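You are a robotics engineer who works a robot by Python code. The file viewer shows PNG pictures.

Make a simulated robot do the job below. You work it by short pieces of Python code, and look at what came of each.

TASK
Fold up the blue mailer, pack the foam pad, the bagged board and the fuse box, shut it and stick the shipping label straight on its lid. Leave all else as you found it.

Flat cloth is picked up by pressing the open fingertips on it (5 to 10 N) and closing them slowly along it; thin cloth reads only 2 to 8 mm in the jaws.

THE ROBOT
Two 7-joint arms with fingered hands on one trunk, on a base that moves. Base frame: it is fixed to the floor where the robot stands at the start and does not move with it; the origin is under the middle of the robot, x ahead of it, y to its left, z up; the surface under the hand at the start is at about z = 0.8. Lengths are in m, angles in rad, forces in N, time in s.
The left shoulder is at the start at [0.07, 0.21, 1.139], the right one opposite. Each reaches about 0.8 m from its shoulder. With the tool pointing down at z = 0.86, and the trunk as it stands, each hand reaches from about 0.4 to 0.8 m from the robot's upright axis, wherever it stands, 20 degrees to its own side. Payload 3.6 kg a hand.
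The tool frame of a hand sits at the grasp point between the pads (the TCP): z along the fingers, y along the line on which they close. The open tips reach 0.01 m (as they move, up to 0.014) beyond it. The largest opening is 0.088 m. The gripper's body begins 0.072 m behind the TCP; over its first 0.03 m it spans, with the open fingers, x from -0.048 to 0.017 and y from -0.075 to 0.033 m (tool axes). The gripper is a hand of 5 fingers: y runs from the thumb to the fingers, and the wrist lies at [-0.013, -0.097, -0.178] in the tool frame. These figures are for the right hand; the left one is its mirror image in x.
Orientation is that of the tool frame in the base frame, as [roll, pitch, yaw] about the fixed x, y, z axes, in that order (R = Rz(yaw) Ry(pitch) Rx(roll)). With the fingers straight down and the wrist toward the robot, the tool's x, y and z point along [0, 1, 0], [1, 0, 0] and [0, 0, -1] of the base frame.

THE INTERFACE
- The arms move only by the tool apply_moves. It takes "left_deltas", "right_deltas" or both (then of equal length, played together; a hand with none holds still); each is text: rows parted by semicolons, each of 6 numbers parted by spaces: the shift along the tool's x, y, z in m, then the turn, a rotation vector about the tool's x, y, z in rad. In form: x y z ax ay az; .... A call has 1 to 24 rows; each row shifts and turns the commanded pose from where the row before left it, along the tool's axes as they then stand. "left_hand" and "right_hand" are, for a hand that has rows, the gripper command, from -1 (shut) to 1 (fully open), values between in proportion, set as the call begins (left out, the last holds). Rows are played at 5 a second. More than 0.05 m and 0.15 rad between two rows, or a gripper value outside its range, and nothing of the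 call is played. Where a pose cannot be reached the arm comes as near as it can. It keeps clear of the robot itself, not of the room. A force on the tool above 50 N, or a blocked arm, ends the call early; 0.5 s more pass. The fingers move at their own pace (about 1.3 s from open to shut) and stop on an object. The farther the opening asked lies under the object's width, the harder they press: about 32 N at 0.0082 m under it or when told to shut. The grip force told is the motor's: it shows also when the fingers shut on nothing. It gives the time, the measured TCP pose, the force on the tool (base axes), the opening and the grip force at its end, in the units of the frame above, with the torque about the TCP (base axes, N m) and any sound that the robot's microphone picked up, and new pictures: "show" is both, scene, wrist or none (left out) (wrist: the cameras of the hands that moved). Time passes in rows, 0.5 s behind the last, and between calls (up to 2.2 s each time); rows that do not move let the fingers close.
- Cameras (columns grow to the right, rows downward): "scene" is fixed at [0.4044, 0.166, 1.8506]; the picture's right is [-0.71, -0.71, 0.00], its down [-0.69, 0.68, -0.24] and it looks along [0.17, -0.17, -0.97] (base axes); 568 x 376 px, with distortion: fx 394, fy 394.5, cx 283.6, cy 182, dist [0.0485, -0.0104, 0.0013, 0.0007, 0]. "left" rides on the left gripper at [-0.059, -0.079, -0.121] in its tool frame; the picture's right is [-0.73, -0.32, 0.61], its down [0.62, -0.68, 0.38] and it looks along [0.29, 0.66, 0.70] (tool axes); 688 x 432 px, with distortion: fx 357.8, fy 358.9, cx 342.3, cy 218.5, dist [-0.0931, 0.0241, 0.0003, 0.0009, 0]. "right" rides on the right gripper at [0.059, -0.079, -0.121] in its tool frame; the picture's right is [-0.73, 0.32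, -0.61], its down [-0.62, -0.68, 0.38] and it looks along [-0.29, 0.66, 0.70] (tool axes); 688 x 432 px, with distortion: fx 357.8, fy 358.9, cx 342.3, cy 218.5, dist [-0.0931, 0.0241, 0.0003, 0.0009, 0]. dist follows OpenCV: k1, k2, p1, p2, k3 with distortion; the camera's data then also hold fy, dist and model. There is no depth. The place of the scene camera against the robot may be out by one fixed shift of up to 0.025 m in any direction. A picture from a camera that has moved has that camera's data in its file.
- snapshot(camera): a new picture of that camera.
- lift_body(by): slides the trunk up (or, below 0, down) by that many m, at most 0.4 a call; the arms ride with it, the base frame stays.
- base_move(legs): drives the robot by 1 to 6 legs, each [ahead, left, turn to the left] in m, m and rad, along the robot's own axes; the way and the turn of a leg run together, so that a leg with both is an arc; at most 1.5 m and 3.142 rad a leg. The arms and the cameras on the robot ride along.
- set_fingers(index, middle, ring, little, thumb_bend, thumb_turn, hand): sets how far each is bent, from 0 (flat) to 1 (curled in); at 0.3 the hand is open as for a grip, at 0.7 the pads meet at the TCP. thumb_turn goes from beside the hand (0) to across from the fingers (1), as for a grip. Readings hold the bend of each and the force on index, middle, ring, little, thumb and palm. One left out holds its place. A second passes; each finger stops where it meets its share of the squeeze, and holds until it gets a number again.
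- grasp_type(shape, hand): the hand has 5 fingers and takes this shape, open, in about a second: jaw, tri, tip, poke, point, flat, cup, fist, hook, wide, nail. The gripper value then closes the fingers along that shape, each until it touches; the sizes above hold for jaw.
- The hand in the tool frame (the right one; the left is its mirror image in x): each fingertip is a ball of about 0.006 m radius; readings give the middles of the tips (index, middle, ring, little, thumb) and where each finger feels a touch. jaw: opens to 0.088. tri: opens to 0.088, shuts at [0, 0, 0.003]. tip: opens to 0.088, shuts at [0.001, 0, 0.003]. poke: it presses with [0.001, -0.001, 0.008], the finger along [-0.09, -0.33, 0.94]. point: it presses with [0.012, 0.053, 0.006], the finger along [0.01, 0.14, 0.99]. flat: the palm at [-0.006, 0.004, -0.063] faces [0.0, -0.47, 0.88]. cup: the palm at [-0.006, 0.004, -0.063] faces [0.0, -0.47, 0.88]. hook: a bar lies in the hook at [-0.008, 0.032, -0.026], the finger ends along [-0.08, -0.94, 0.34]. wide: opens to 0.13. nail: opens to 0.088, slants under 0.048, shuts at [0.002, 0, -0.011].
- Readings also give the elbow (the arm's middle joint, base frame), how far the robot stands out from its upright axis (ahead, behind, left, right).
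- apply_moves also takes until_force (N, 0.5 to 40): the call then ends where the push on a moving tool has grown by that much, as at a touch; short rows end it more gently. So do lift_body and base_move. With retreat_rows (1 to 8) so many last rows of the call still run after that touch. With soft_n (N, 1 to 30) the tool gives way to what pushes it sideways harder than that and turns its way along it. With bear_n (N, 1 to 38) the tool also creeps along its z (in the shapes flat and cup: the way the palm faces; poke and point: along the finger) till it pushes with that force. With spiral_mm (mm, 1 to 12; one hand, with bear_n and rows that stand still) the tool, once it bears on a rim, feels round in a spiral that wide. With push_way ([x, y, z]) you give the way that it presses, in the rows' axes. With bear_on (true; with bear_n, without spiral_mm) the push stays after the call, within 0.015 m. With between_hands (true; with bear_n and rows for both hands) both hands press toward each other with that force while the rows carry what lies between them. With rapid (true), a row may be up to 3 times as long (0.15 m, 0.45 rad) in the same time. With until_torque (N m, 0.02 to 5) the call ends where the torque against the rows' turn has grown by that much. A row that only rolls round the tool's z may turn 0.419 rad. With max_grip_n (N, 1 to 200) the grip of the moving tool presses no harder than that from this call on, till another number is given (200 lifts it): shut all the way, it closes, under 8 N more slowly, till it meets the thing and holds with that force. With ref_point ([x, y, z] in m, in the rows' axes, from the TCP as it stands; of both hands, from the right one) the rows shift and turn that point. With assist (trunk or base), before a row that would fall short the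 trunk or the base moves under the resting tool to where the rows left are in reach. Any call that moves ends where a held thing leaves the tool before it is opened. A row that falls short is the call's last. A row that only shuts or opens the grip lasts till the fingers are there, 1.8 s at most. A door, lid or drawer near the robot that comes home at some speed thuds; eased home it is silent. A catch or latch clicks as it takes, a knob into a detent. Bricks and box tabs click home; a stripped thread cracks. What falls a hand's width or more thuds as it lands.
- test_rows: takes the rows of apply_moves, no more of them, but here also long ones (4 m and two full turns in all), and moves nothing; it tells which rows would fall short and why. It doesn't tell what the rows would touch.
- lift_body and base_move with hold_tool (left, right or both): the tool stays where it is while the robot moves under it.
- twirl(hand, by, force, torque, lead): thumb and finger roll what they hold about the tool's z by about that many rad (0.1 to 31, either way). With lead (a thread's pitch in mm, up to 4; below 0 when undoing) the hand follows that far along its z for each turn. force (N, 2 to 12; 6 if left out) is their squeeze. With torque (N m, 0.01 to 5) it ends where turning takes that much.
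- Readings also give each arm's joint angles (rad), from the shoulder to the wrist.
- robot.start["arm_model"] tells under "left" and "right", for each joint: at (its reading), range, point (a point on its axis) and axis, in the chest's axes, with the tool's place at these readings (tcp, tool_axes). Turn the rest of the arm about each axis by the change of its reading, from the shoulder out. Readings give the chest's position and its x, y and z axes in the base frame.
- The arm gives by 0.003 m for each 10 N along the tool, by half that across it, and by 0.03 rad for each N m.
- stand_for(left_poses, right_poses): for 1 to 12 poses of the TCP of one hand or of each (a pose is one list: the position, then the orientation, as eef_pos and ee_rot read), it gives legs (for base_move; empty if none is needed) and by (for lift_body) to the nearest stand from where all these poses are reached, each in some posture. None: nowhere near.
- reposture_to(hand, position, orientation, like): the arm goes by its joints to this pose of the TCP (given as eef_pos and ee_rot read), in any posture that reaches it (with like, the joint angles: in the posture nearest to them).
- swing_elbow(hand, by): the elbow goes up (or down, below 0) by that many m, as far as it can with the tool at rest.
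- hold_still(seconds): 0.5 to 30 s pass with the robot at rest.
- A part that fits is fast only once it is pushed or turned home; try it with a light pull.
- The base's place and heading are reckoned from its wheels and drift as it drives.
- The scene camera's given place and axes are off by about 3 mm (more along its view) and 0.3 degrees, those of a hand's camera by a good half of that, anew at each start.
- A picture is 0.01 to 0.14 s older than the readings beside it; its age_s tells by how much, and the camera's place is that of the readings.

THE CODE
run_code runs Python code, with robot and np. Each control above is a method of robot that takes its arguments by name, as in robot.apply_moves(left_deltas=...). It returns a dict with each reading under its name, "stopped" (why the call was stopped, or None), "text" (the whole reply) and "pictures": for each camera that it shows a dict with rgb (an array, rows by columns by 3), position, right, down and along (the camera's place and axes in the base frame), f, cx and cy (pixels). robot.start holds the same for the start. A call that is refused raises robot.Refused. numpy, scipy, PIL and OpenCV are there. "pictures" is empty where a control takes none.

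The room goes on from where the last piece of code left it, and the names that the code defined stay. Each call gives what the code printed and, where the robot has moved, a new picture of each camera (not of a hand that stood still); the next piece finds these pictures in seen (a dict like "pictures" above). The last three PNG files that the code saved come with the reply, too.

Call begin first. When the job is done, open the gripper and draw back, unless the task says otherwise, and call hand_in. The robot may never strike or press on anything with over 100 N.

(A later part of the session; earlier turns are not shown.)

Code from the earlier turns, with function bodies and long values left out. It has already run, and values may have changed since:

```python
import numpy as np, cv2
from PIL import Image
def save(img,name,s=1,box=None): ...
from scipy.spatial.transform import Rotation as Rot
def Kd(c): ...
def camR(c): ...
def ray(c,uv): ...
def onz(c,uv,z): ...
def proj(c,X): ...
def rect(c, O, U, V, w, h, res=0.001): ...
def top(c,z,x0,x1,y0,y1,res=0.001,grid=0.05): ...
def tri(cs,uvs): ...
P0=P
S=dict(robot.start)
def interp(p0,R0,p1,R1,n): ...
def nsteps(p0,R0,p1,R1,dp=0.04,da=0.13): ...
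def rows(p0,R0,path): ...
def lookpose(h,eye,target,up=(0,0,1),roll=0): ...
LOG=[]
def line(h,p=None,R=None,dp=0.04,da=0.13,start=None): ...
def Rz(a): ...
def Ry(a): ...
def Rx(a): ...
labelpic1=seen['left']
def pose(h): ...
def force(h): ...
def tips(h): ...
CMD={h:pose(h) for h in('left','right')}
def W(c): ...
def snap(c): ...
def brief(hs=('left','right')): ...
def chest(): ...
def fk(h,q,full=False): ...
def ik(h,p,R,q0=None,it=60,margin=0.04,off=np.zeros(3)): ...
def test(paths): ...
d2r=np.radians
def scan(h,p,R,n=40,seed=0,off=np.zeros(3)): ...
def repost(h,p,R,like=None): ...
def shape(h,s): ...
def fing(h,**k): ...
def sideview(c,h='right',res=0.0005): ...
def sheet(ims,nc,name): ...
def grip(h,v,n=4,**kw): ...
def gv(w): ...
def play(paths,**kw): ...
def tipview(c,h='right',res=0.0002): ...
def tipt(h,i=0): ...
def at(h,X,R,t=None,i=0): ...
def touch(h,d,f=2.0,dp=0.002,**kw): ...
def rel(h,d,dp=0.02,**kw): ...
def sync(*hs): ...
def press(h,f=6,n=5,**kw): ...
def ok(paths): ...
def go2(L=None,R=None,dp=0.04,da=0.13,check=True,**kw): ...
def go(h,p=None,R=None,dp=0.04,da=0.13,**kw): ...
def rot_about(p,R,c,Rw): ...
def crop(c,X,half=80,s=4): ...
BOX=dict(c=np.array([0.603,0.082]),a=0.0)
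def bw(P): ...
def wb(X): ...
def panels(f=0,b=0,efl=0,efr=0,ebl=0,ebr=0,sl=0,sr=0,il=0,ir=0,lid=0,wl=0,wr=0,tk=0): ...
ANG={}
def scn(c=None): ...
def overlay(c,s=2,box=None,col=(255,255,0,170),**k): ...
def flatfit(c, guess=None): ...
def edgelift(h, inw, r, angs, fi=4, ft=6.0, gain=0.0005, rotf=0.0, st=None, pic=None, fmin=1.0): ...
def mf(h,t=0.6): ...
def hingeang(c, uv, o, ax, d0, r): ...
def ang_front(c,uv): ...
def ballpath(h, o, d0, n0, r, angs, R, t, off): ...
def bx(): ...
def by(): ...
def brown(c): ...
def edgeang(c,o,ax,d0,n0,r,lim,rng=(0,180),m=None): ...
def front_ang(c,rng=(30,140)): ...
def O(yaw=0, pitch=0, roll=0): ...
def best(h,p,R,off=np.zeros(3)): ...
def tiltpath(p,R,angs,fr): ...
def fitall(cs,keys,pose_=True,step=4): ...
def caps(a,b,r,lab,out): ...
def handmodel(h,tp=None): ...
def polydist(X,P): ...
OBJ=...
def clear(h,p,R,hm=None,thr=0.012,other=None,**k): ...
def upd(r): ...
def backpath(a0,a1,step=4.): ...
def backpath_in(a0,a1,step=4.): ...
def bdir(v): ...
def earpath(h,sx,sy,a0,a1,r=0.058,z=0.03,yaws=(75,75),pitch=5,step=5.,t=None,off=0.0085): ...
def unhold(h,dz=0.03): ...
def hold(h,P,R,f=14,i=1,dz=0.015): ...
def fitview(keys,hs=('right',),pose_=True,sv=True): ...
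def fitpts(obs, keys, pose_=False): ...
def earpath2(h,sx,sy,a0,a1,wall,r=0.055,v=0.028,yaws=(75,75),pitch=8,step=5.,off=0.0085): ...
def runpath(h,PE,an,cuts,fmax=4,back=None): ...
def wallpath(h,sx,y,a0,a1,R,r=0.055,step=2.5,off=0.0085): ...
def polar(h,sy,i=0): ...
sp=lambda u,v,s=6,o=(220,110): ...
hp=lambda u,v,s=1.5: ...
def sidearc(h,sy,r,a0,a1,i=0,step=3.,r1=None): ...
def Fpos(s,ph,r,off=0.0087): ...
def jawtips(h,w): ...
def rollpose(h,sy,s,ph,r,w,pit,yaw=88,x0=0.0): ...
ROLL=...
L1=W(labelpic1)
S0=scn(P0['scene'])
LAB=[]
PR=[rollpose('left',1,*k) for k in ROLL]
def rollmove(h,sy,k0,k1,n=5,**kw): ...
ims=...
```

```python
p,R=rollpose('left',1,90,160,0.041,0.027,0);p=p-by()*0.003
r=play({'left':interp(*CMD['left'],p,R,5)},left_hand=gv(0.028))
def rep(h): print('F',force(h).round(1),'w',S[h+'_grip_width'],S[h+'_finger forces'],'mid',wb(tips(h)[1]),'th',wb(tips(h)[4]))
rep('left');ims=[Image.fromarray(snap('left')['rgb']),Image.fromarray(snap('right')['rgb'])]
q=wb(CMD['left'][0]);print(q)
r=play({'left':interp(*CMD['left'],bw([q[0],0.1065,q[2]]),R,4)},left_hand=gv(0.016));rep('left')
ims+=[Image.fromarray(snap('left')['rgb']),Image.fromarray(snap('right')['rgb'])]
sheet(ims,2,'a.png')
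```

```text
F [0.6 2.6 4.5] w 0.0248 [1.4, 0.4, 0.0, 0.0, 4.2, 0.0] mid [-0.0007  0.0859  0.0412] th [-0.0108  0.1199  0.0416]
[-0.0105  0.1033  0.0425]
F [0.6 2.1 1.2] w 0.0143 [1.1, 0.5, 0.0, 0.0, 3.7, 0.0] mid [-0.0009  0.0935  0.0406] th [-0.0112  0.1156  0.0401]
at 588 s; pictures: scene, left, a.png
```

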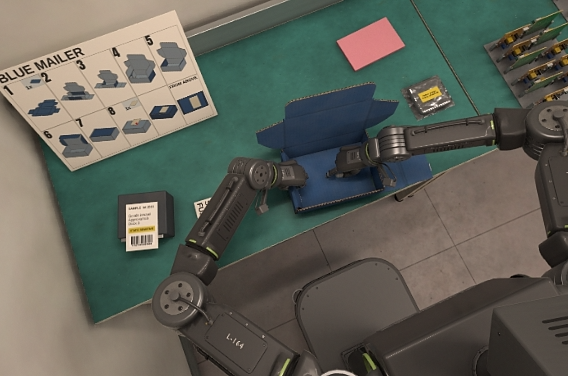

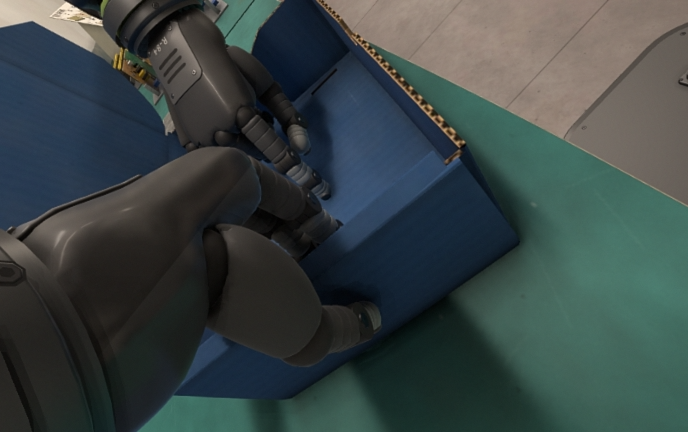

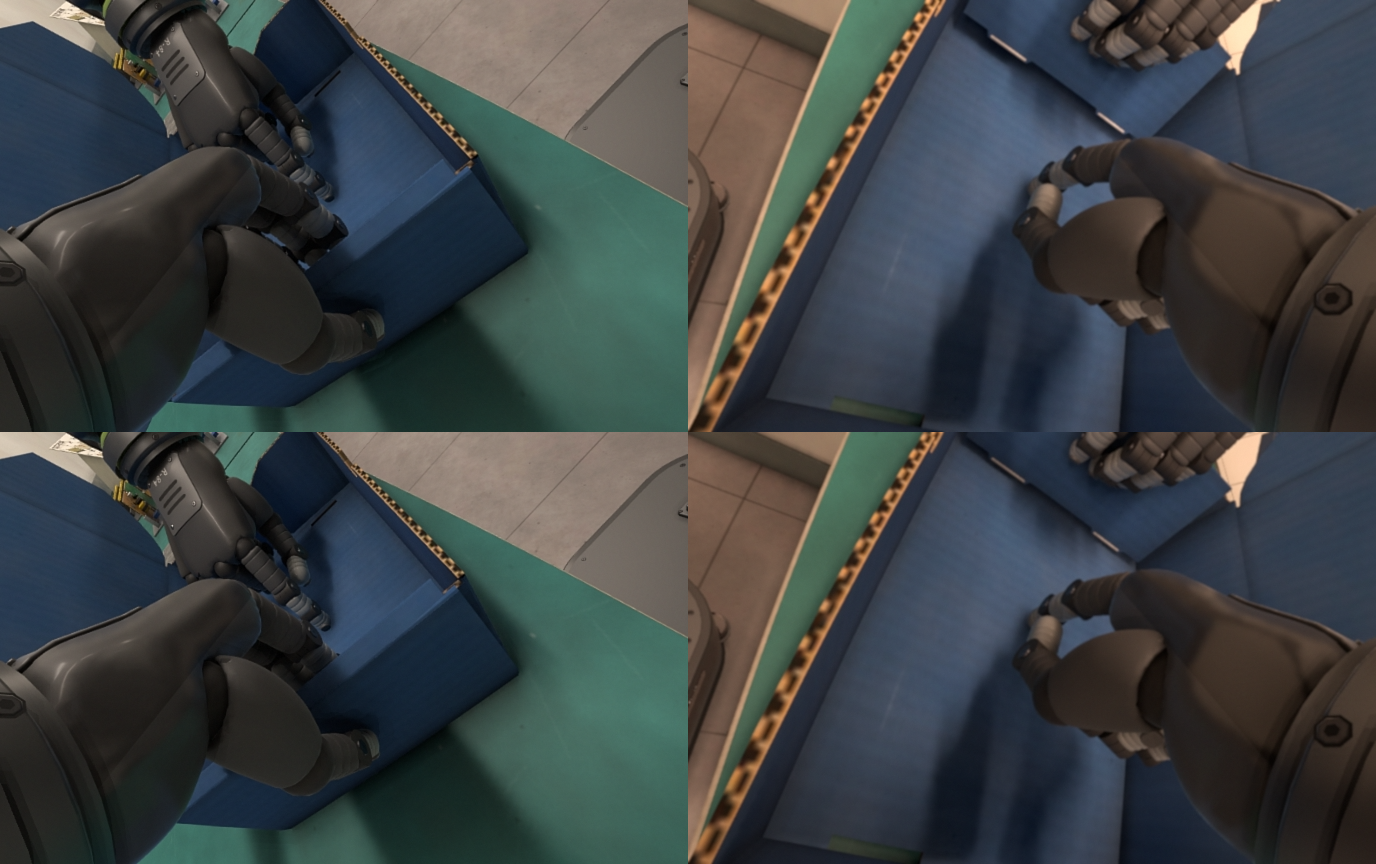

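```python
p,R=CMD['left']
r=play({'left':interp(p,R,p+by()*0.002,R,4)},left_hand=gv(0.008));rep('left')
ims=[Image.fromarray(snap('right')['rgb'])]
r=grip('left',-1);rep('left');print(r['text'][-700:])
ims+=[Image.fromarray(snap('right')['rgb'])]
sheet([im.crop((230,0,560,180)).resize((990,540),Image.LANCZOS) for im in ims],1,'a.png')
```

```text
F [ 0.4  2.8 -0.2] w 0.0107 [3.0, 1.1, 1.3, 0.5, 8.3, 0.1] mid [-0.0014  0.0998  0.0398] th [-0.0115  0.1176  0.0407]
F [-0.1  2.   0. ] w 0.0082 [12.0, 6.5, 3.8, 1.3, 26.3, 0.0] mid [-0.0024  0.0998  0.0401] th [-0.0116  0.117   0.0409]
8]
right_finger forces: [13.0, 0.1, 0.0, 0.0, 0.0, 0.1]
right_fingertips: [[0.0111, 0.0527, -0.0009], [-0.0085, -0.006, -0.048], [-0.0212, -0.0086, -0.053], [-0.0307, -0.0083, -0.056], [0.0151, 0.0257, -0.0222]]
right_touch: [[0.0127, 0.0571, 0.0041], -, -, -, -]
right_joint angles: [1.309, 0.66, -1.831, 1.782, 1.203, -0.682, 0.113]
right_elbow: [0.2342, -0.4101, 1.1153]
left joints allow a turn about the tool's z of: [1.396, -3.665]
trunk travel left (down, up): [-0.722, 0.218]
robot x, y, heading: [0.0756, 0.0609, -0.369]
stands out: [0.563, 0.267, 0.457, 0.446]
chest position: [0.0783, 0.057, 1.1857]
chest axes: [[0.933, -0.3598, -0.0018], [0.3598, 0.933, -0.0003], [0.0018, -0.0004, 1.0]]
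at 591 s; pictures: scene, left, a.png
```

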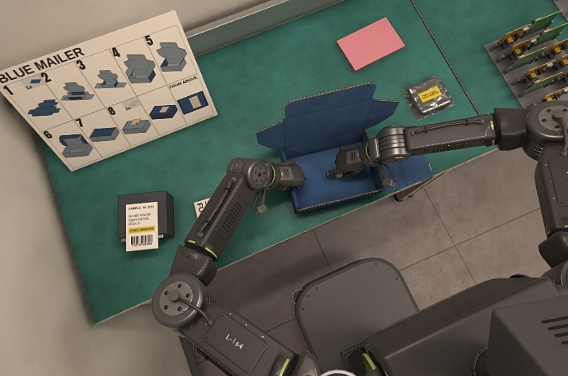

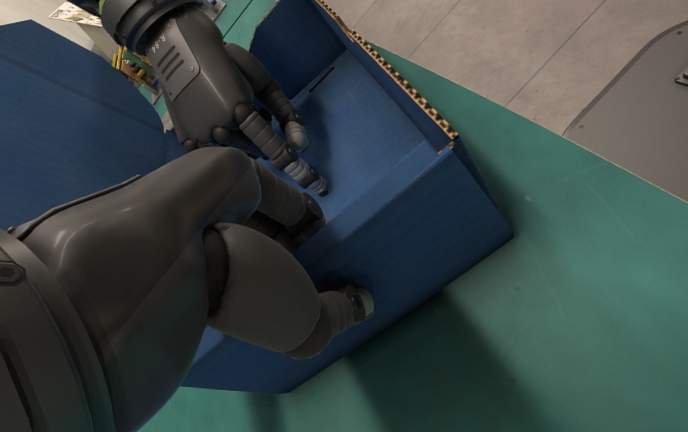

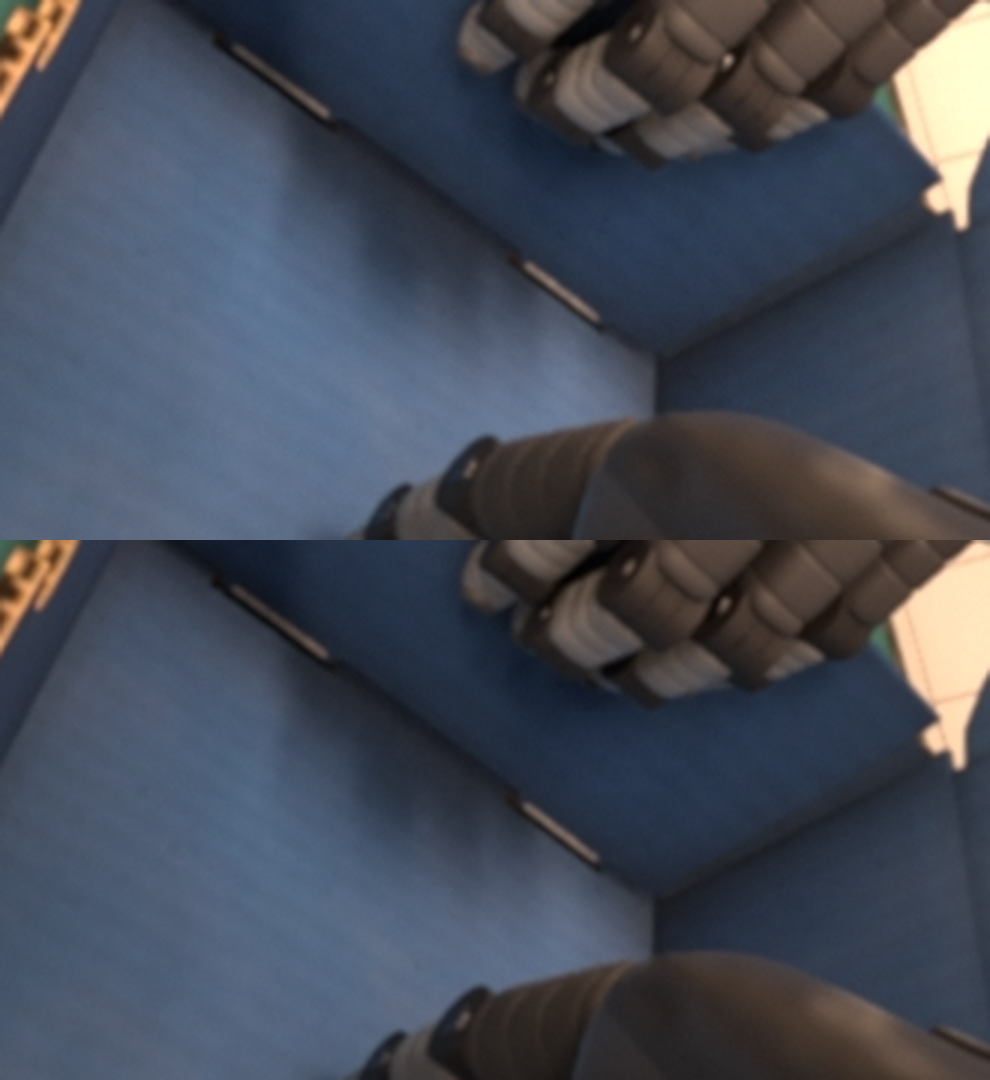

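```python
for i,t in enumerate(LOG):
    for l in t.split('\n'):
        if any(k in l.lower() for k in('click','sound','heard','thud','micro')): print(i,len(LOG),l)
print(r['text'][:900])
```

```text
time_s: 590.8
left_eef_pos: [0.5624, -0.0217, 0.8455]
left_ee_rot: [3.141, -0.006, -0.526]
left_wrist_force: [0.6, 1.9, 0.0]
left_mean force: [0.63, 2.78, 0.16]
left_wrist_torque: [0.0, 0.0, -0.15]
left_grip_width: 0.0082
left_gripper_force: 31.8
left_shape: jaw
left_bend: [0.7, 0.69, 0.68, 0.68, 0.66, 1.0]
left_finger forces: [12.0, 6.5, 3.8, 1.3, 26.3, 0.0]
left_fingertips: [[-0.0037, 0.0086, 0.0021], [0.0087, 0.0097, 0.002], [0.0228, 0.0081, -0.0012], [0.0357, 0.0098, -0.0098], [-0.0001, -0.0077, 0.0011]]
left_touch: [[-0.0037, 0.0052, 0.002], [0.009, 0.0049, 0.0018], [0.0231, 0.0056, -0.001], [0.0359, 0.0062, -0.01], [-0.0008, -0.0043, 0.0003]]
left_joint angles: [1.21, 0.721, -1.564, 1.557, 1.881, -0.965, -1.112]
left_elbow: [0.499, 0.3141, 1.1007]
right_eef_pos: [0.4878, -0.1645, 0.8152]
right_ee_rot: [-3.028, -0.003, 2.333]
right_wrist_force: [-0.3, -2.1, 12.4]
right_mean force: [
at 591 s; pictures: none, as the robot has not moved
```

```python
ims=[]
for w in(0.014,0.024,0.04):
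    grip('left',gv(w));rep('left');ims+=[Image.fromarray(snap('right')['rgb'])]
sheet([im.crop((230,0,560,150)).resize((990,450),Image.LANCZOS) for im in ims],1,'a.png')
```

```text
F [0.2 0.3 0.1] w 0.0117 [0.8, 0.3, 0.1, 0.7, 1.9, 0.0] mid [-0.0025  0.0967  0.0405] th [-0.0122  0.1173  0.0409]
F [-0.4 -1.2  0.1] w 0.0241 [0.9, 0.7, 0.0, 0.1, 0.1, 0.1] mid [-0.0011  0.0892  0.0398] th [-0.0115  0.1264  0.0408]
F [ 0.1 -1.7 -1.1] w 0.0408 [0.4, 0.8, 0.0, 0.0, 0.0, 0.0] mid [-0.0012  0.0827  0.0387] th [-0.0115  0.1351  0.04  ]
at 597 s; pictures: scene, right, left, a.png
```

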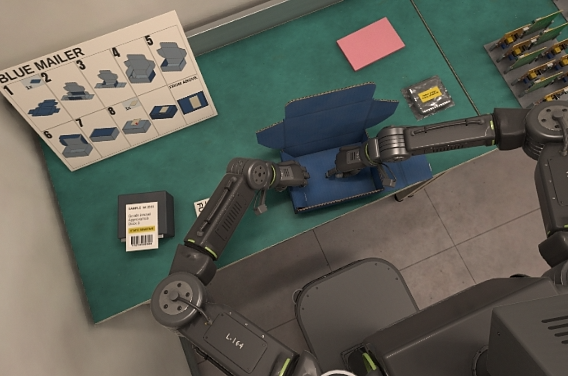

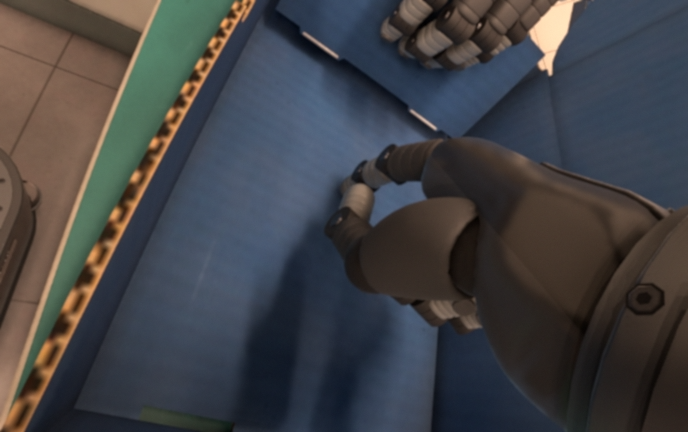

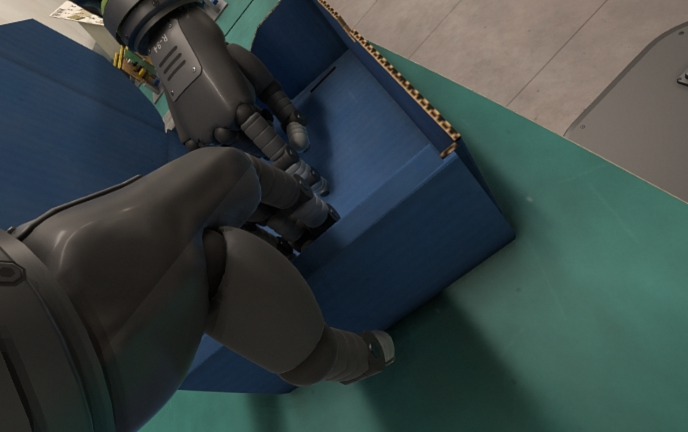

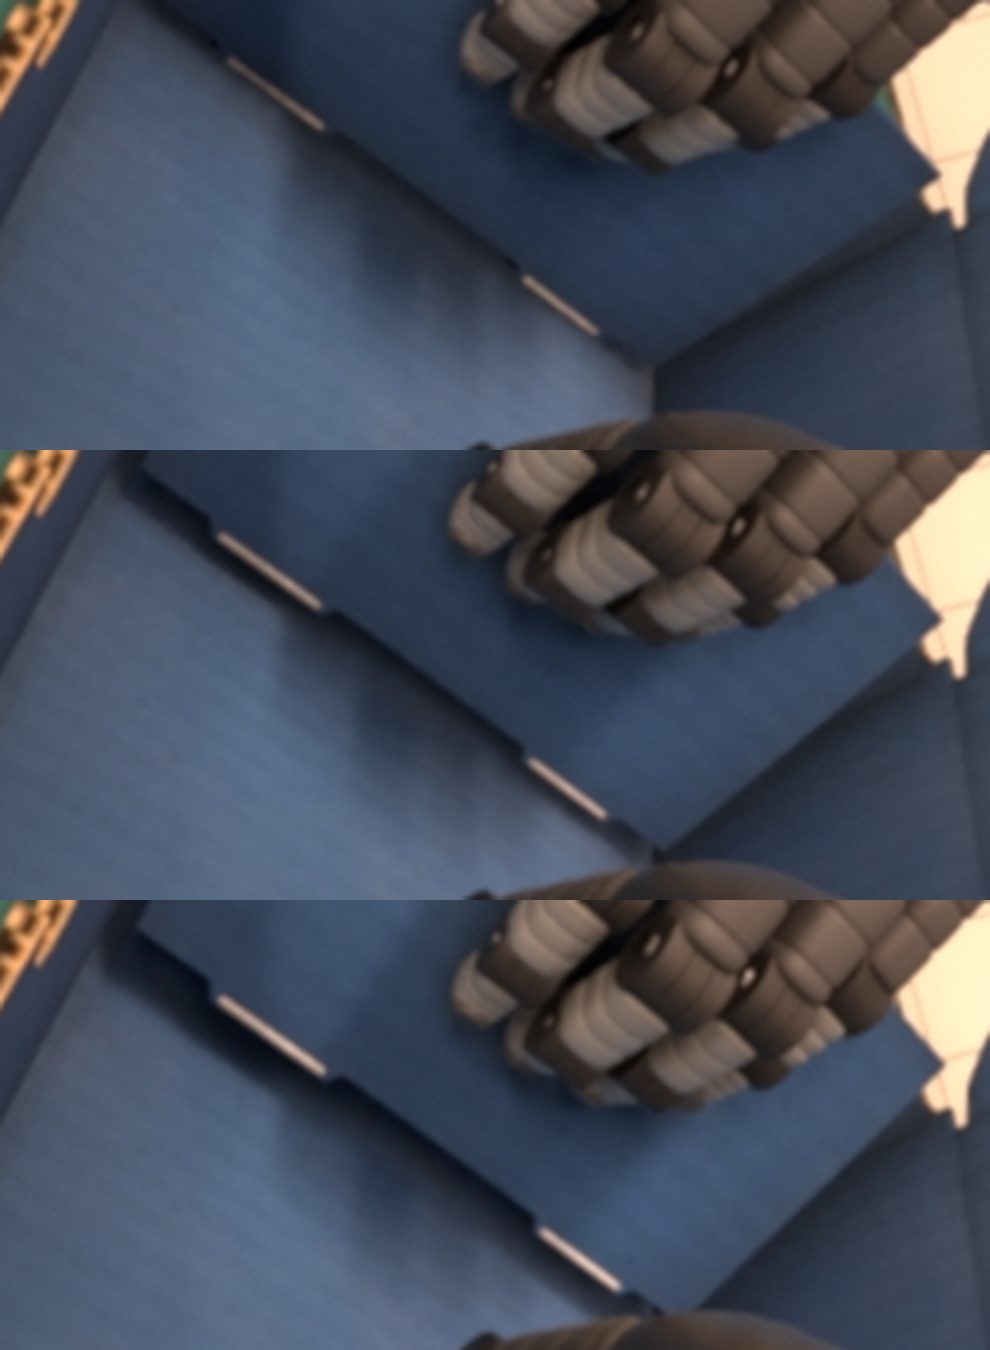

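```python
ims=[]
grip('left',gv(0.012));grip('left',-1);rep('left');ims+=[Image.fromarray(snap('right')['rgb'])]
p,R=CMD['left'];c0=tips('left')[4]
for k in range(1,4):
    p1,R1=rot_about(p,R,c0,Rot.from_rotvec(bx()*d2r(3*k)).as_matrix());p1=p1-[0,0,0.0015*k]
    r=play({'left':interp(*CMD['left'],p1,R1,3)});rep('left')
    if force('left')[2]>15:break
ims+=[Image.fromarray(snap('right')['rgb'])]
sheet([im.crop((230,0,560,150)).resize((990,450),Image.LANCZOS) for im in ims],1,'a.png')
```

```text
F [3.8 4.7 0. ] w 0.0093 [13.2, 5.6, 2.4, 1.4, 27.1, 0.0] mid [-0.0034  0.1003  0.0405] th [-0.0135  0.1162  0.0416]
F [3.1 5.4 4.2] w 0.0087 [13.1, 6.6, 2.3, 0.6, 28.2, 0.1] mid [-0.0018  0.1     0.0388] th [-0.0136  0.1157  0.0418]
F [0.3 5.3 5.6] w 0.0085 [13.7, 7.1, 2.3, 0.2, 28.3, 0.0] mid [-0.001   0.0996  0.0375] th [-0.0127  0.1151  0.0413]
F [-2.3  6.6  9.8] w 0.0101 [14.5, 8.1, 2.3, 0.1, 29.6, 0.0] mid [-0.0029  0.0996  0.0395] th [-0.0128  0.1159  0.0416]
at 604 s; pictures: scene, left, a.png
```

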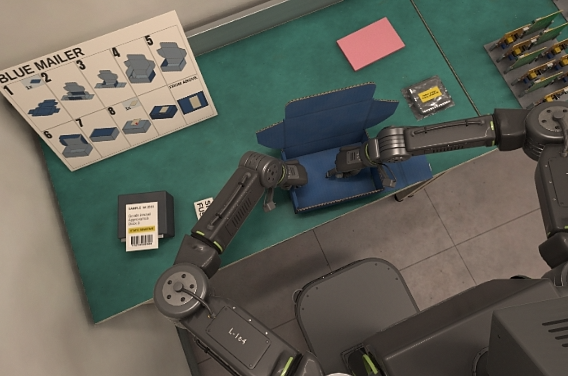

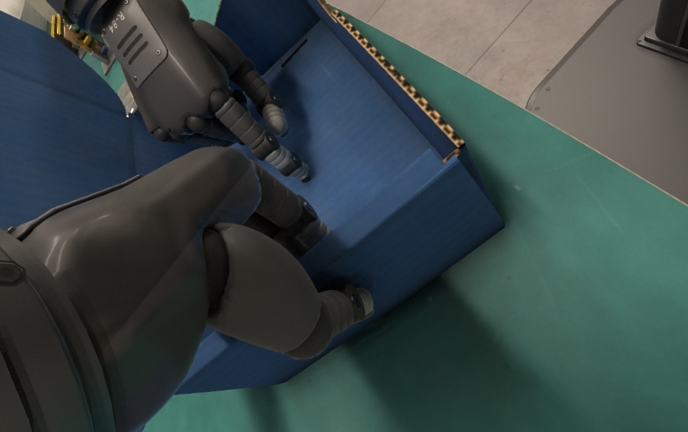

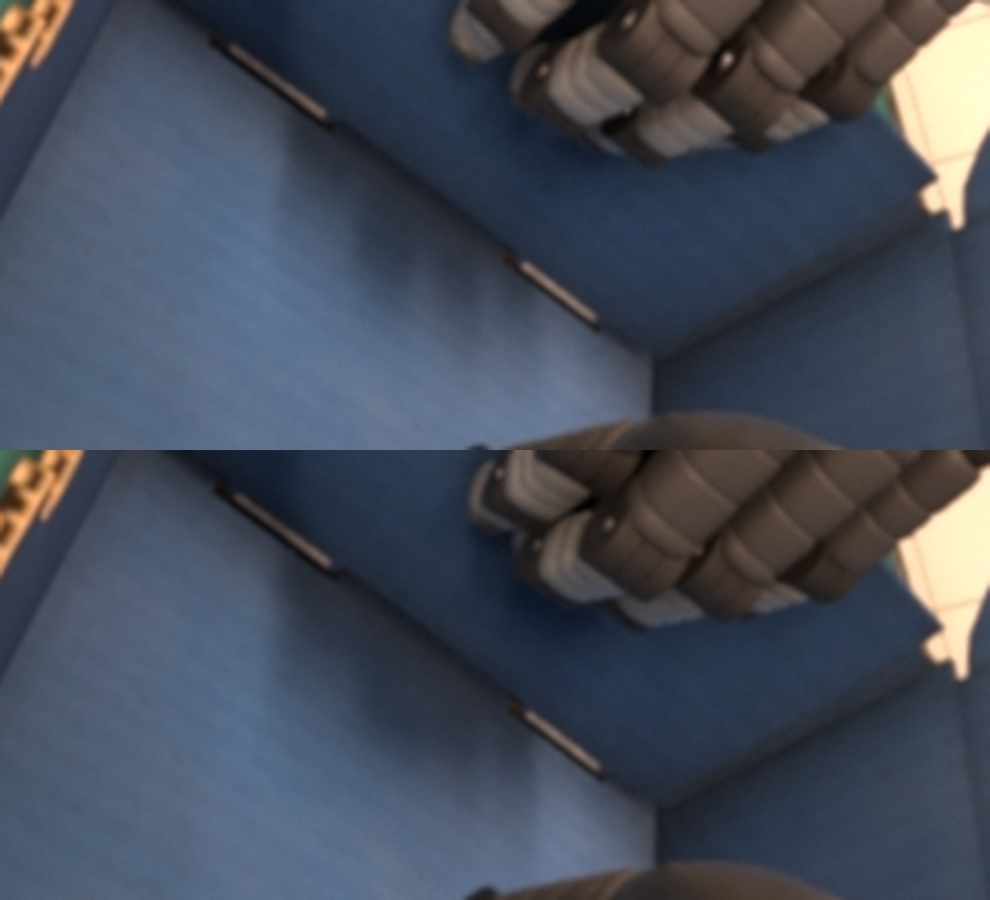

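```python
r=play({'left':interp(*CMD['left'],p+by()*0.003,R,4)});rep('left')
cl=snap('left');cr=snap('right');c=scn()
ANG.update(sl=90,il=180)
save(cl['rgb'],'a.png',6,(370,80,540,260))
overlay(cl,6,(370,80,540,260)).save('b.png')
overlay(cr,4,(270,0,570,160)).save('c.png')
```

```text
F [-0.9 -3.4  0. ] w 0.0083 [14.4, 7.3, 3.4, 3.4, 25.3, 0.0] mid [-0.0014  0.0996  0.0403] th [-0.0122  0.115   0.042 ]
at 605 s; pictures: scene, left, a.png, b.png, c.png
```

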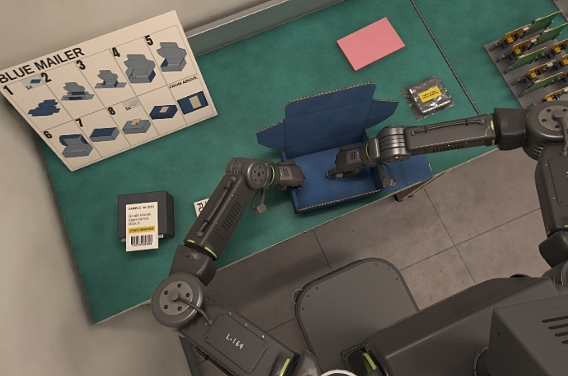

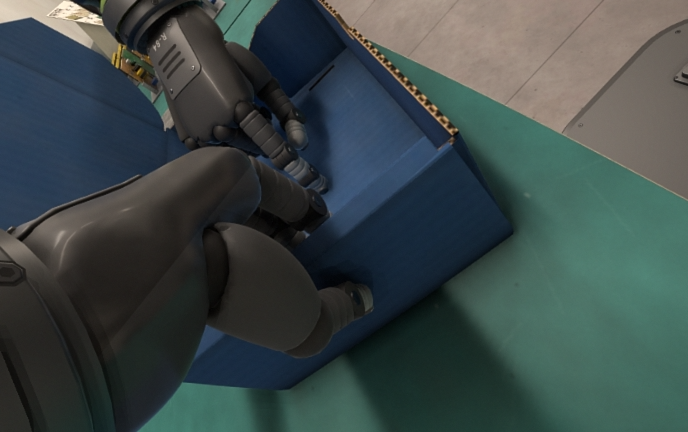

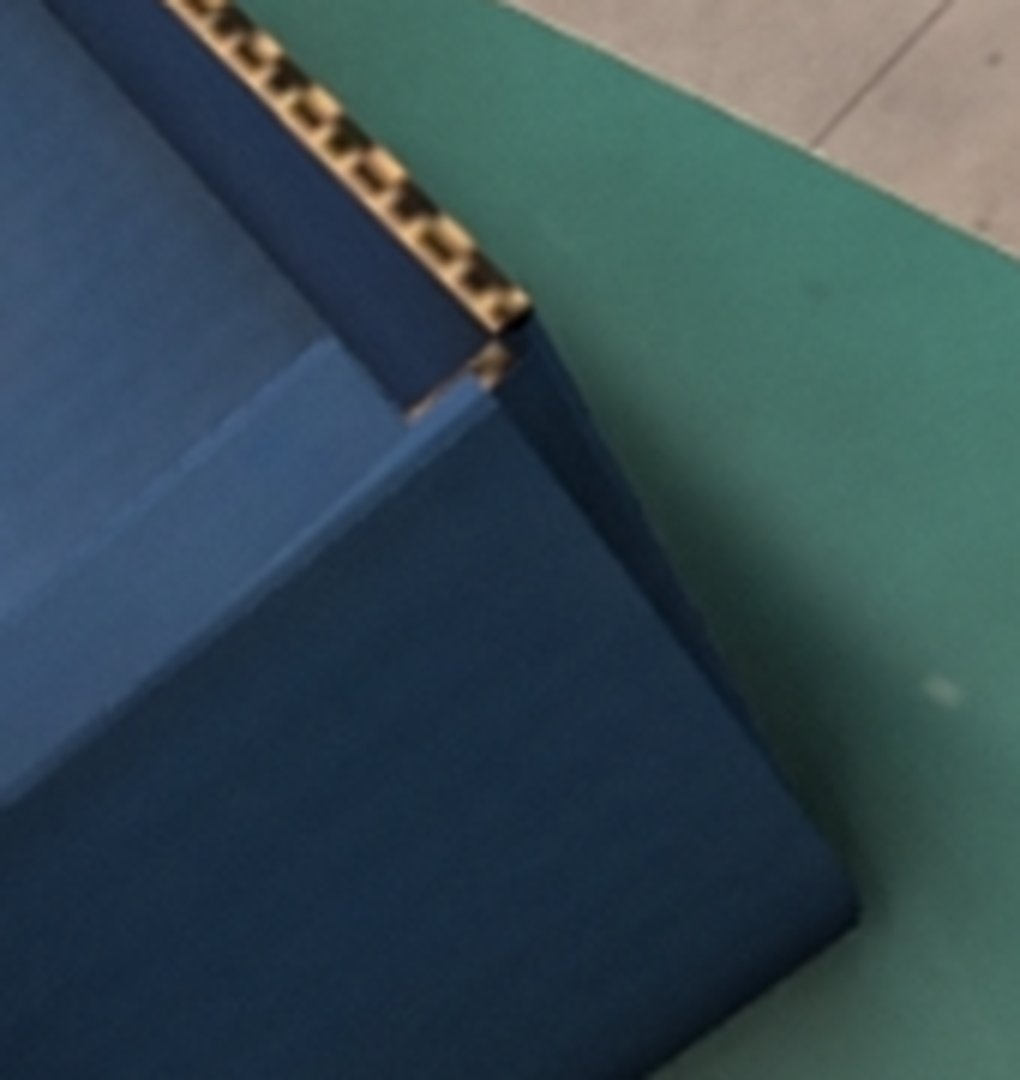

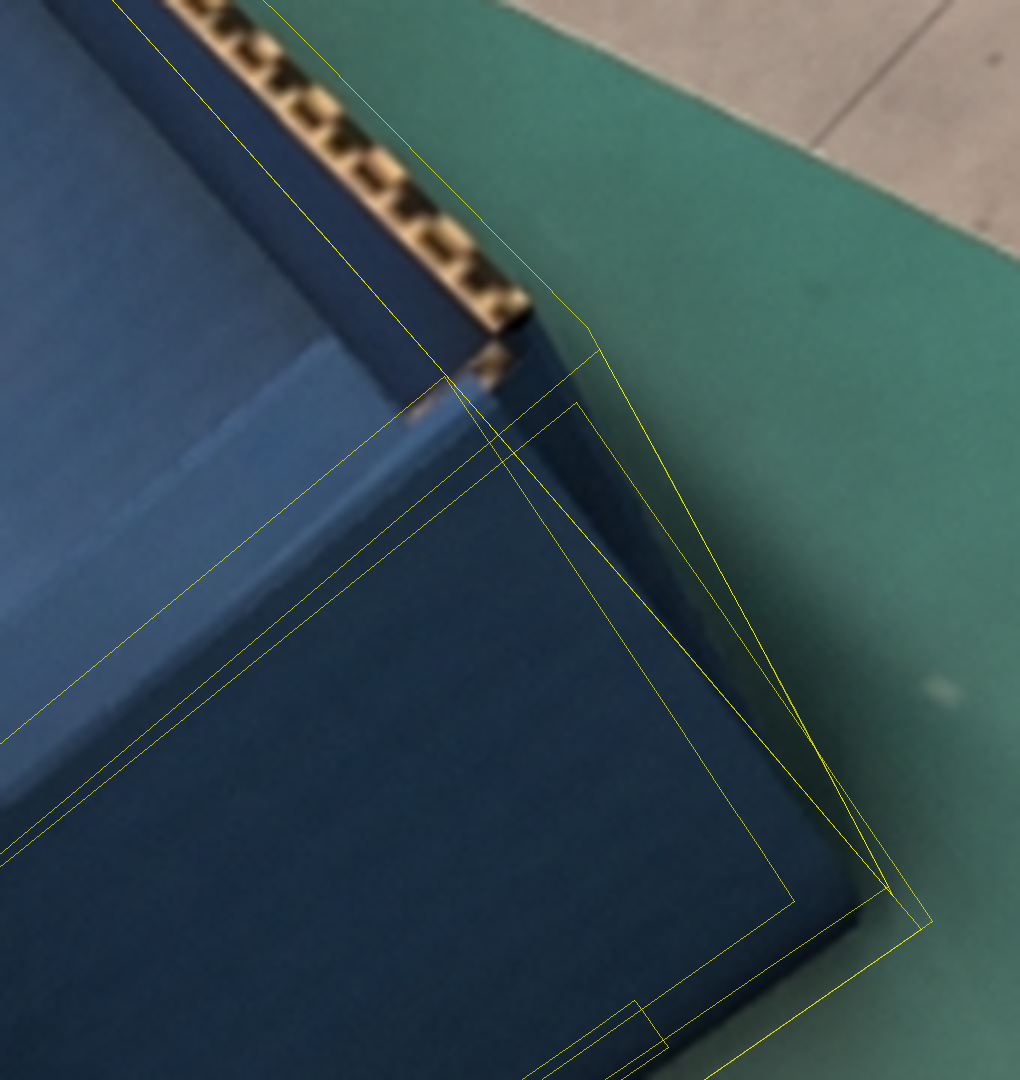

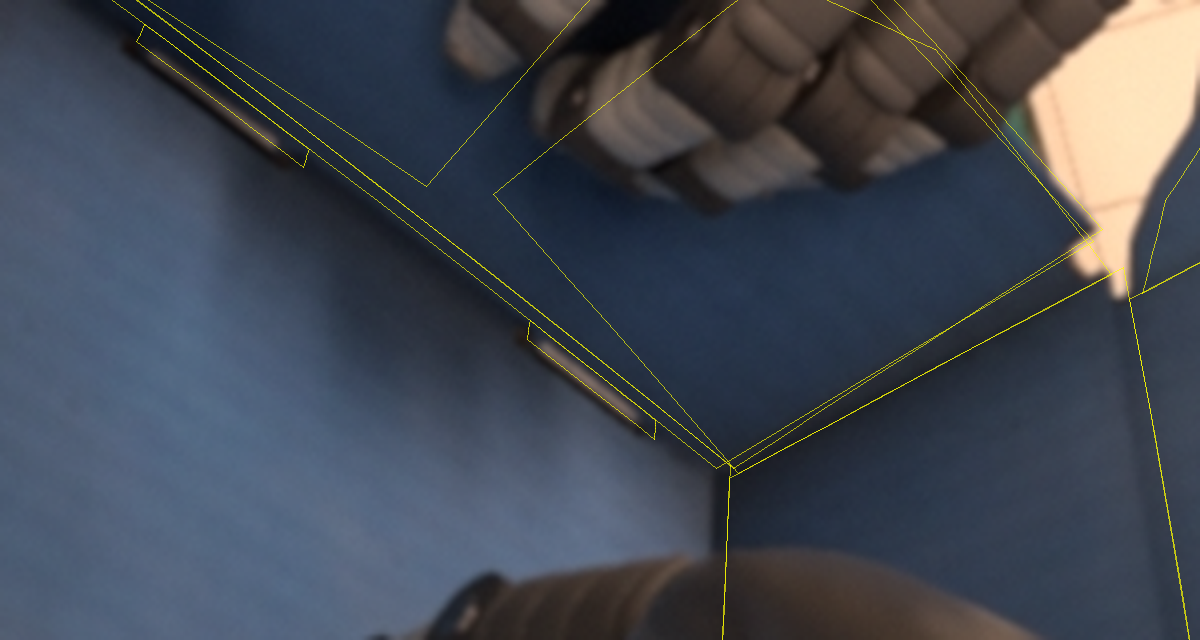

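```python
r=play({'left':[(p+by()*0.001,R)]*5},left_hand=gv(0.0115));rep('left')
ims=[Image.fromarray(snap('right')['rgb'])]
for k in range(7):
    r=play({'left':line('left',CMD['left'][0]-[0,0,0.003],None,0.001)});rep('left');print('    ',S['left_touch'])
    if force('left')[2]>14 or r['stopped']:break
ims+=[Image.fromarray(snap('right')['rgb'])]
sheet([im.crop((230,0,560,150)).resize((990,450),Image.LANCZOS) for im in ims],1,'a.png')
```

```text
F [-0.9 -1.8  0.3] w 0.0096 [1.2, 0.4, 1.1, 1.3, 2.2, 0.0] mid [-0.0011  0.0986  0.0395] th [-0.0102  0.1167  0.0403]
F [ 0.7 -1.1  1.2] w 0.0114 [0.7, 0.6, 0.4, 0.0, 0.0, 0.0] mid [-0.0016  0.0967  0.0362] th [-0.0105  0.1209  0.0372]
     [[-0.0052, 0.0069, 0.0039], [0.0092, 0.007, 0.0031], [0.023, 0.0074, 0.0007], None, None]
F [ 0.2 -2.3  1.7] w 0.0119 [0.7, 0.9, 0.4, 0.1, 0.0, 0.0] mid [-0.0026  0.0978  0.0327] th [-0.0115  0.122   0.0355]
     [[-0.0053, 0.0063, 0.0023], [0.0098, 0.0066, 0.0037], None, None, None]
F [-0.8 -1.4  0. ] w 0.0126 [0.3, 0.8, 0.2, 0.0, 0.0, 0.1] mid [-0.0029  0.0985  0.0311] th [-0.0127  0.1219  0.0327]
     [[-0.0048, 0.0065, 0.0027], [0.0107, 0.0062, 0.003], None, None, None]
F [-0.7 -1.8  0.8] w 0.0118 [0.4, 0.9, 0.3, 0.0, 0.1, 0.0] mid [-0.0005  0.0982  0.0245] th [-0.0116  0.1227  0.0271]
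     [[-0.0051, 0.0075, 0.0045], [0.0097, 0.0066, 0.0034], [0.0229, 0.0072, 0.001], None, None]
F [ 0.7 -2.   0.8] w 0.0118 [0.6, 0.8, 0.1, 0.0, 0.0, 0.0] mid [-0.0018  0.0982  0.022 ] th [-0.0115  0.1216  0.0243]
     [[-0.005, 0.0076, 0.0037], [0.0092, 0.0068, 0.0031], None, None, None]
F [-0.  -1.6  0.7] w 0.0122 [0.8, 0.8, 0.1, 0.0, 0.0, 0.0] mid [-0.0014  0.0976  0.0217] th [-0.012   0.1221  0.0237]
     [[-0.0041, 0.0045, 0.0034], [0.0101, 0.007, 0.0039], None, None, None]
F [ 0.2 -1.3  0. ] w 0.0126 [0.1, 0.9, 0.1, 0.0, 0.1, 0.0] mid [-0.0019  0.0986  0.0194] th [-0.0113  0.1228  0.0207]
     [None, [0.009, 0.0071, 0.0036], None, None, None]
at 615 s; pictures: scene, right, left, a.png
```

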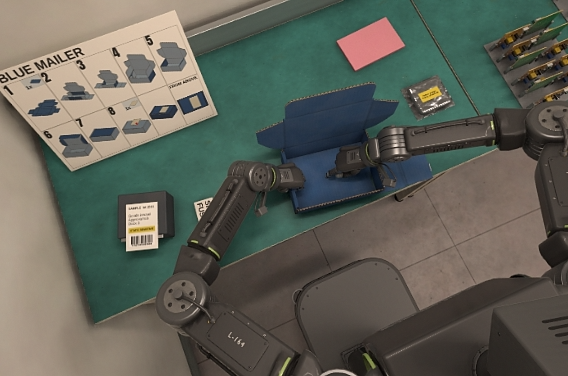

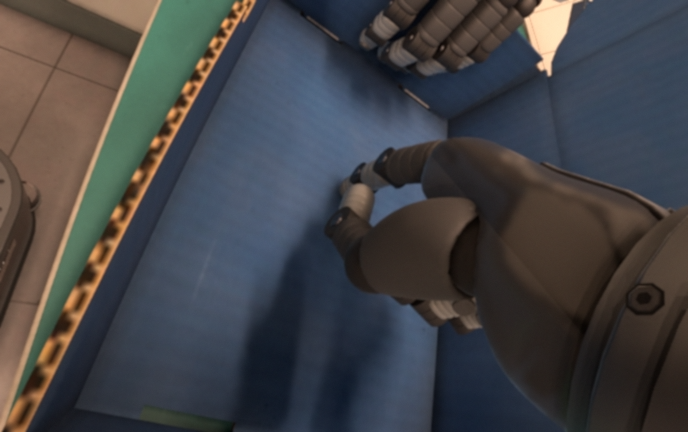

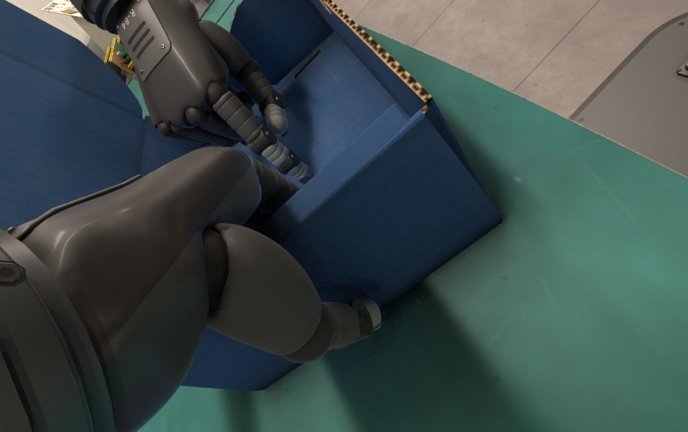

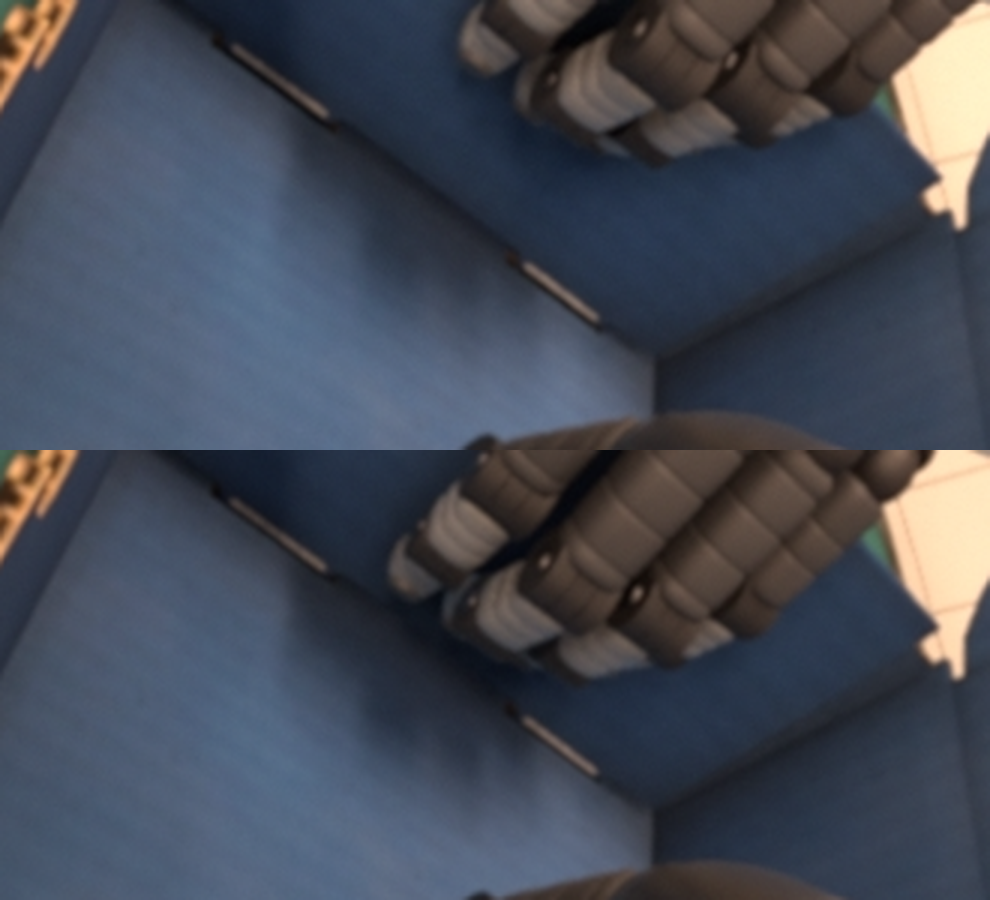

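```python
ims=[]
for k in range(5):
    r=play({'left':line('left',CMD['left'][0]-[0,0,0.002],None,0.001)});rep('left');print('    ',S['left_touch'])
    if force('left')[2]>12 or r['stopped']:break
ims+=[Image.fromarray(snap('right')['rgb'])]
r=grip('left',-1);rep('left')
ims+=[Image.fromarray(snap('right')['rgb'])]
sheet([im.crop((230,0,560,150)).resize((990,450),Image.LANCZOS) for im in ims],1,'a.png')
```

```text
F [-0.3 -0.6  0.3] w 0.0122 [0.2, 0.9, 0.1, 0.0, 0.1, 0.1] mid [-0.0018  0.0984  0.015 ] th [-0.0122  0.1223  0.0175]
     [None, [0.0102, 0.0064, 0.004], None, None, None]
F [ 0.4 -1.3  0.8] w 0.0129 [0.0, 0.8, 0.0, 0.0, 0.1, 0.1] mid [-0.0006  0.0972  0.0159] th [-0.0116  0.122   0.0172]
     [None, [0.0089, 0.0075, 0.0031], None, None, None]
F [-0.  -0.8  0.1] w 0.0129 [0.1, 0.8, 0.0, 0.0, 0.0, 0.1] mid [-0.0012  0.0963  0.0139] th [-0.0122  0.1211  0.0152]
     [None, [0.0088, 0.0073, 0.0034], None, None, None]
F [-0.1 -0.8  1.1] w 0.0128 [0.2, 0.9, 0.2, 0.0, 0.0, 0.0] mid [-0.      0.0984  0.0117] th [-0.011   0.1232  0.013 ]
     [None, [0.0095, 0.0069, 0.0037], None, None, None]
F [-1.5 -1.1 -0.3] w 0.0125 [0.1, 0.9, 0.0, 0.1, 0.0, 0.2] mid [0.0001 0.0973 0.0086] th [-0.0109  0.1221  0.0099]
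     [None, [0.0092, 0.0074, 0.003], None, None, None]
F [ 1.4 -2.6 -0.5] w 0.0035 [15.7, 7.6, 3.7, 5.1, 29.4, 0.0] mid [-0.0026  0.099   0.0095] th [-0.0118  0.1141  0.0093]
at 621 s; pictures: scene, right, left, a.png
```

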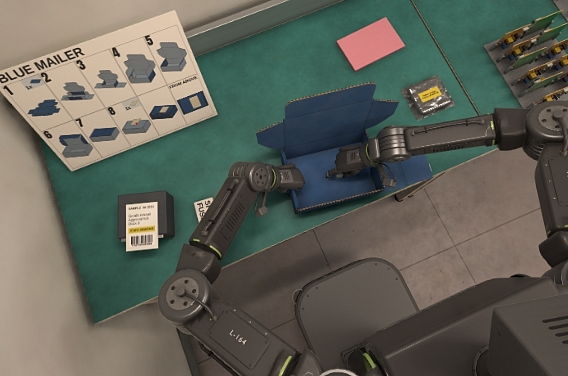

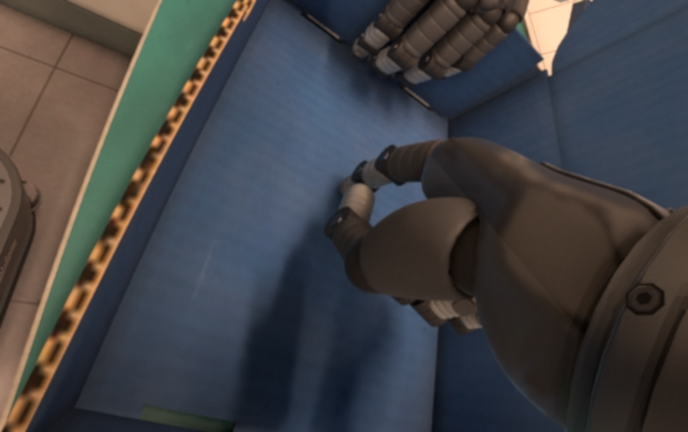

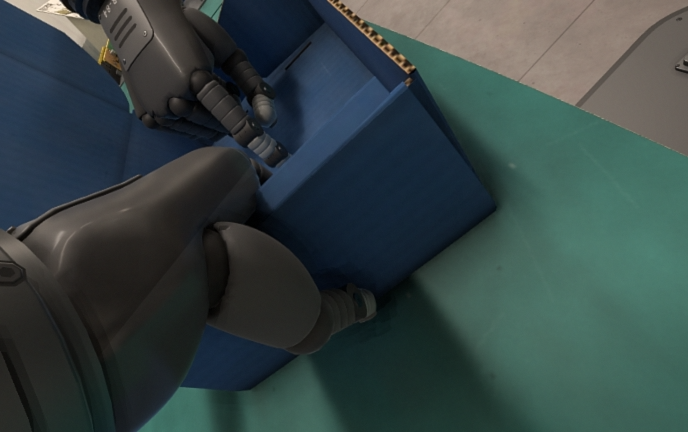

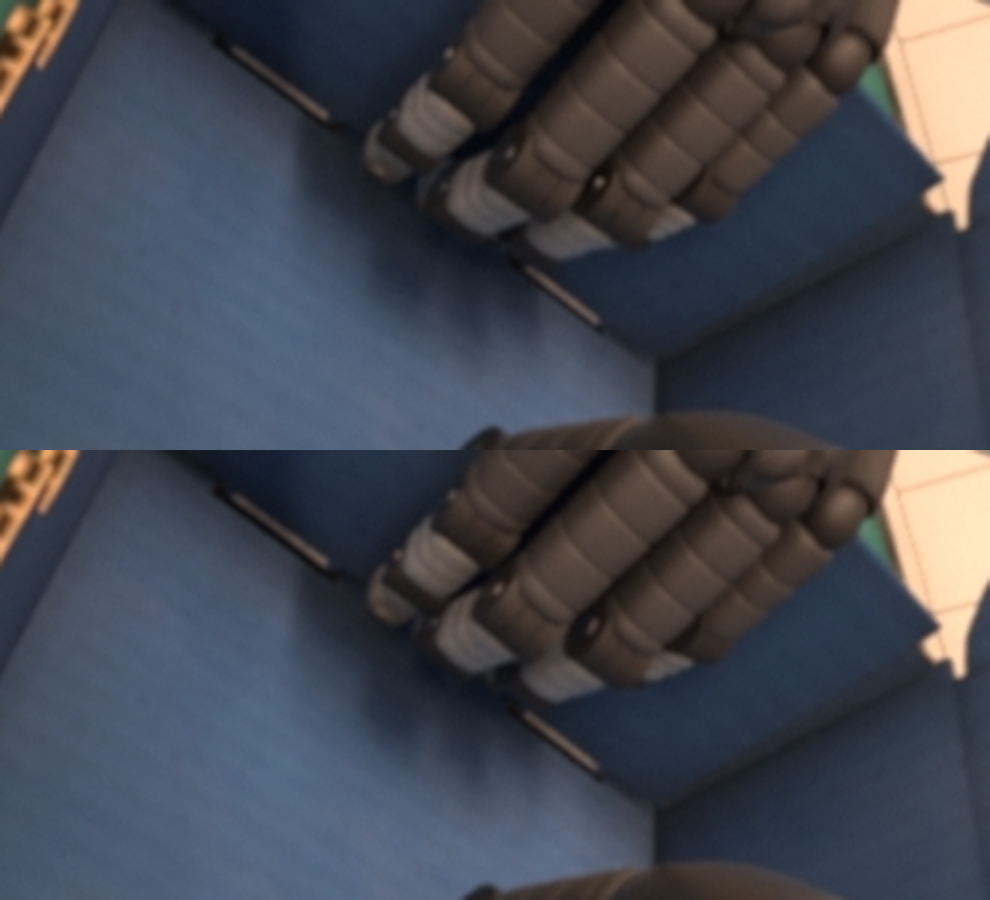

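```python
grip('left',gv(0.0135));p,R=CMD['left']
play({'left':line('left',p+[0,0,0.018],None,0.006)})
play({'left':line('left',CMD['left'][0]+bx()*0.028,None,0.006)});rep('left')
grip('left',gv(0.008));rep('left')
cs=fitview(['b','f'],('left','right'),sv=False)
ya=np.degrees(BOX['a'])
for yaw,pit in((45,0),(55,0),(65,0),(55,-10),(55,10)):
    R=O(ya+yaw,pit);p,_=at('right',bw([-0.05,0.107,0.086]),R);print(yaw,pit,clear('right',p,R,thr=0.02),best('right',p,R))
```

```text
F [-0.9 -0.5 -0.1] w 0.0172 [0.5, 0.4, 0.4, 0.0, 0.0, 0.1] mid [0.0231 0.0964 0.0269] th [0.0149 0.1224 0.0289]
F [ 0.2 -1.2  0.5] w 0.01 [2.4, 0.9, 0.7, 0.7, 3.7, 0.0] mid [0.0243 0.0992 0.0267] th [0.0147 0.118  0.0282]
(array([0.5237, 0.071 ]), np.float64(-9.88), {'b': 84.0, 'f': 88.2})
45 0 innerl/index2 4, sidel/index2 7, frontearl/index2 8 m 0.36 [ 1.58  0.29 -2.    2.07  0.67 -1.06  1.52]
55 0 innerl/index2 4, sidel/index2 7, frontearl/index2 8 m 0.47 [ 1.66  0.32 -2.07  2.04  0.7  -0.85  1.37]
65 0 innerl/index2 4, sidel/index2 7, frontearl/index2 8 m 0.52 [ 1.52  0.42 -1.92  2.    0.83 -0.8   0.95]
55 -10 innerl/index2 4, sidel/index2 7, frontearl/index2 8 m 0.51 [ 1.73  0.24 -2.06  1.94  1.08 -0.85  1.16]
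55 10 innerl/index2 4, sidel/index2 7, frontearl/index2 8, front/thumb2 20 m 0.41 [ 1.4   0.45 -1.93  2.11  0.37 -0.93  1.35]
at 628 s; pictures: scene, left
```

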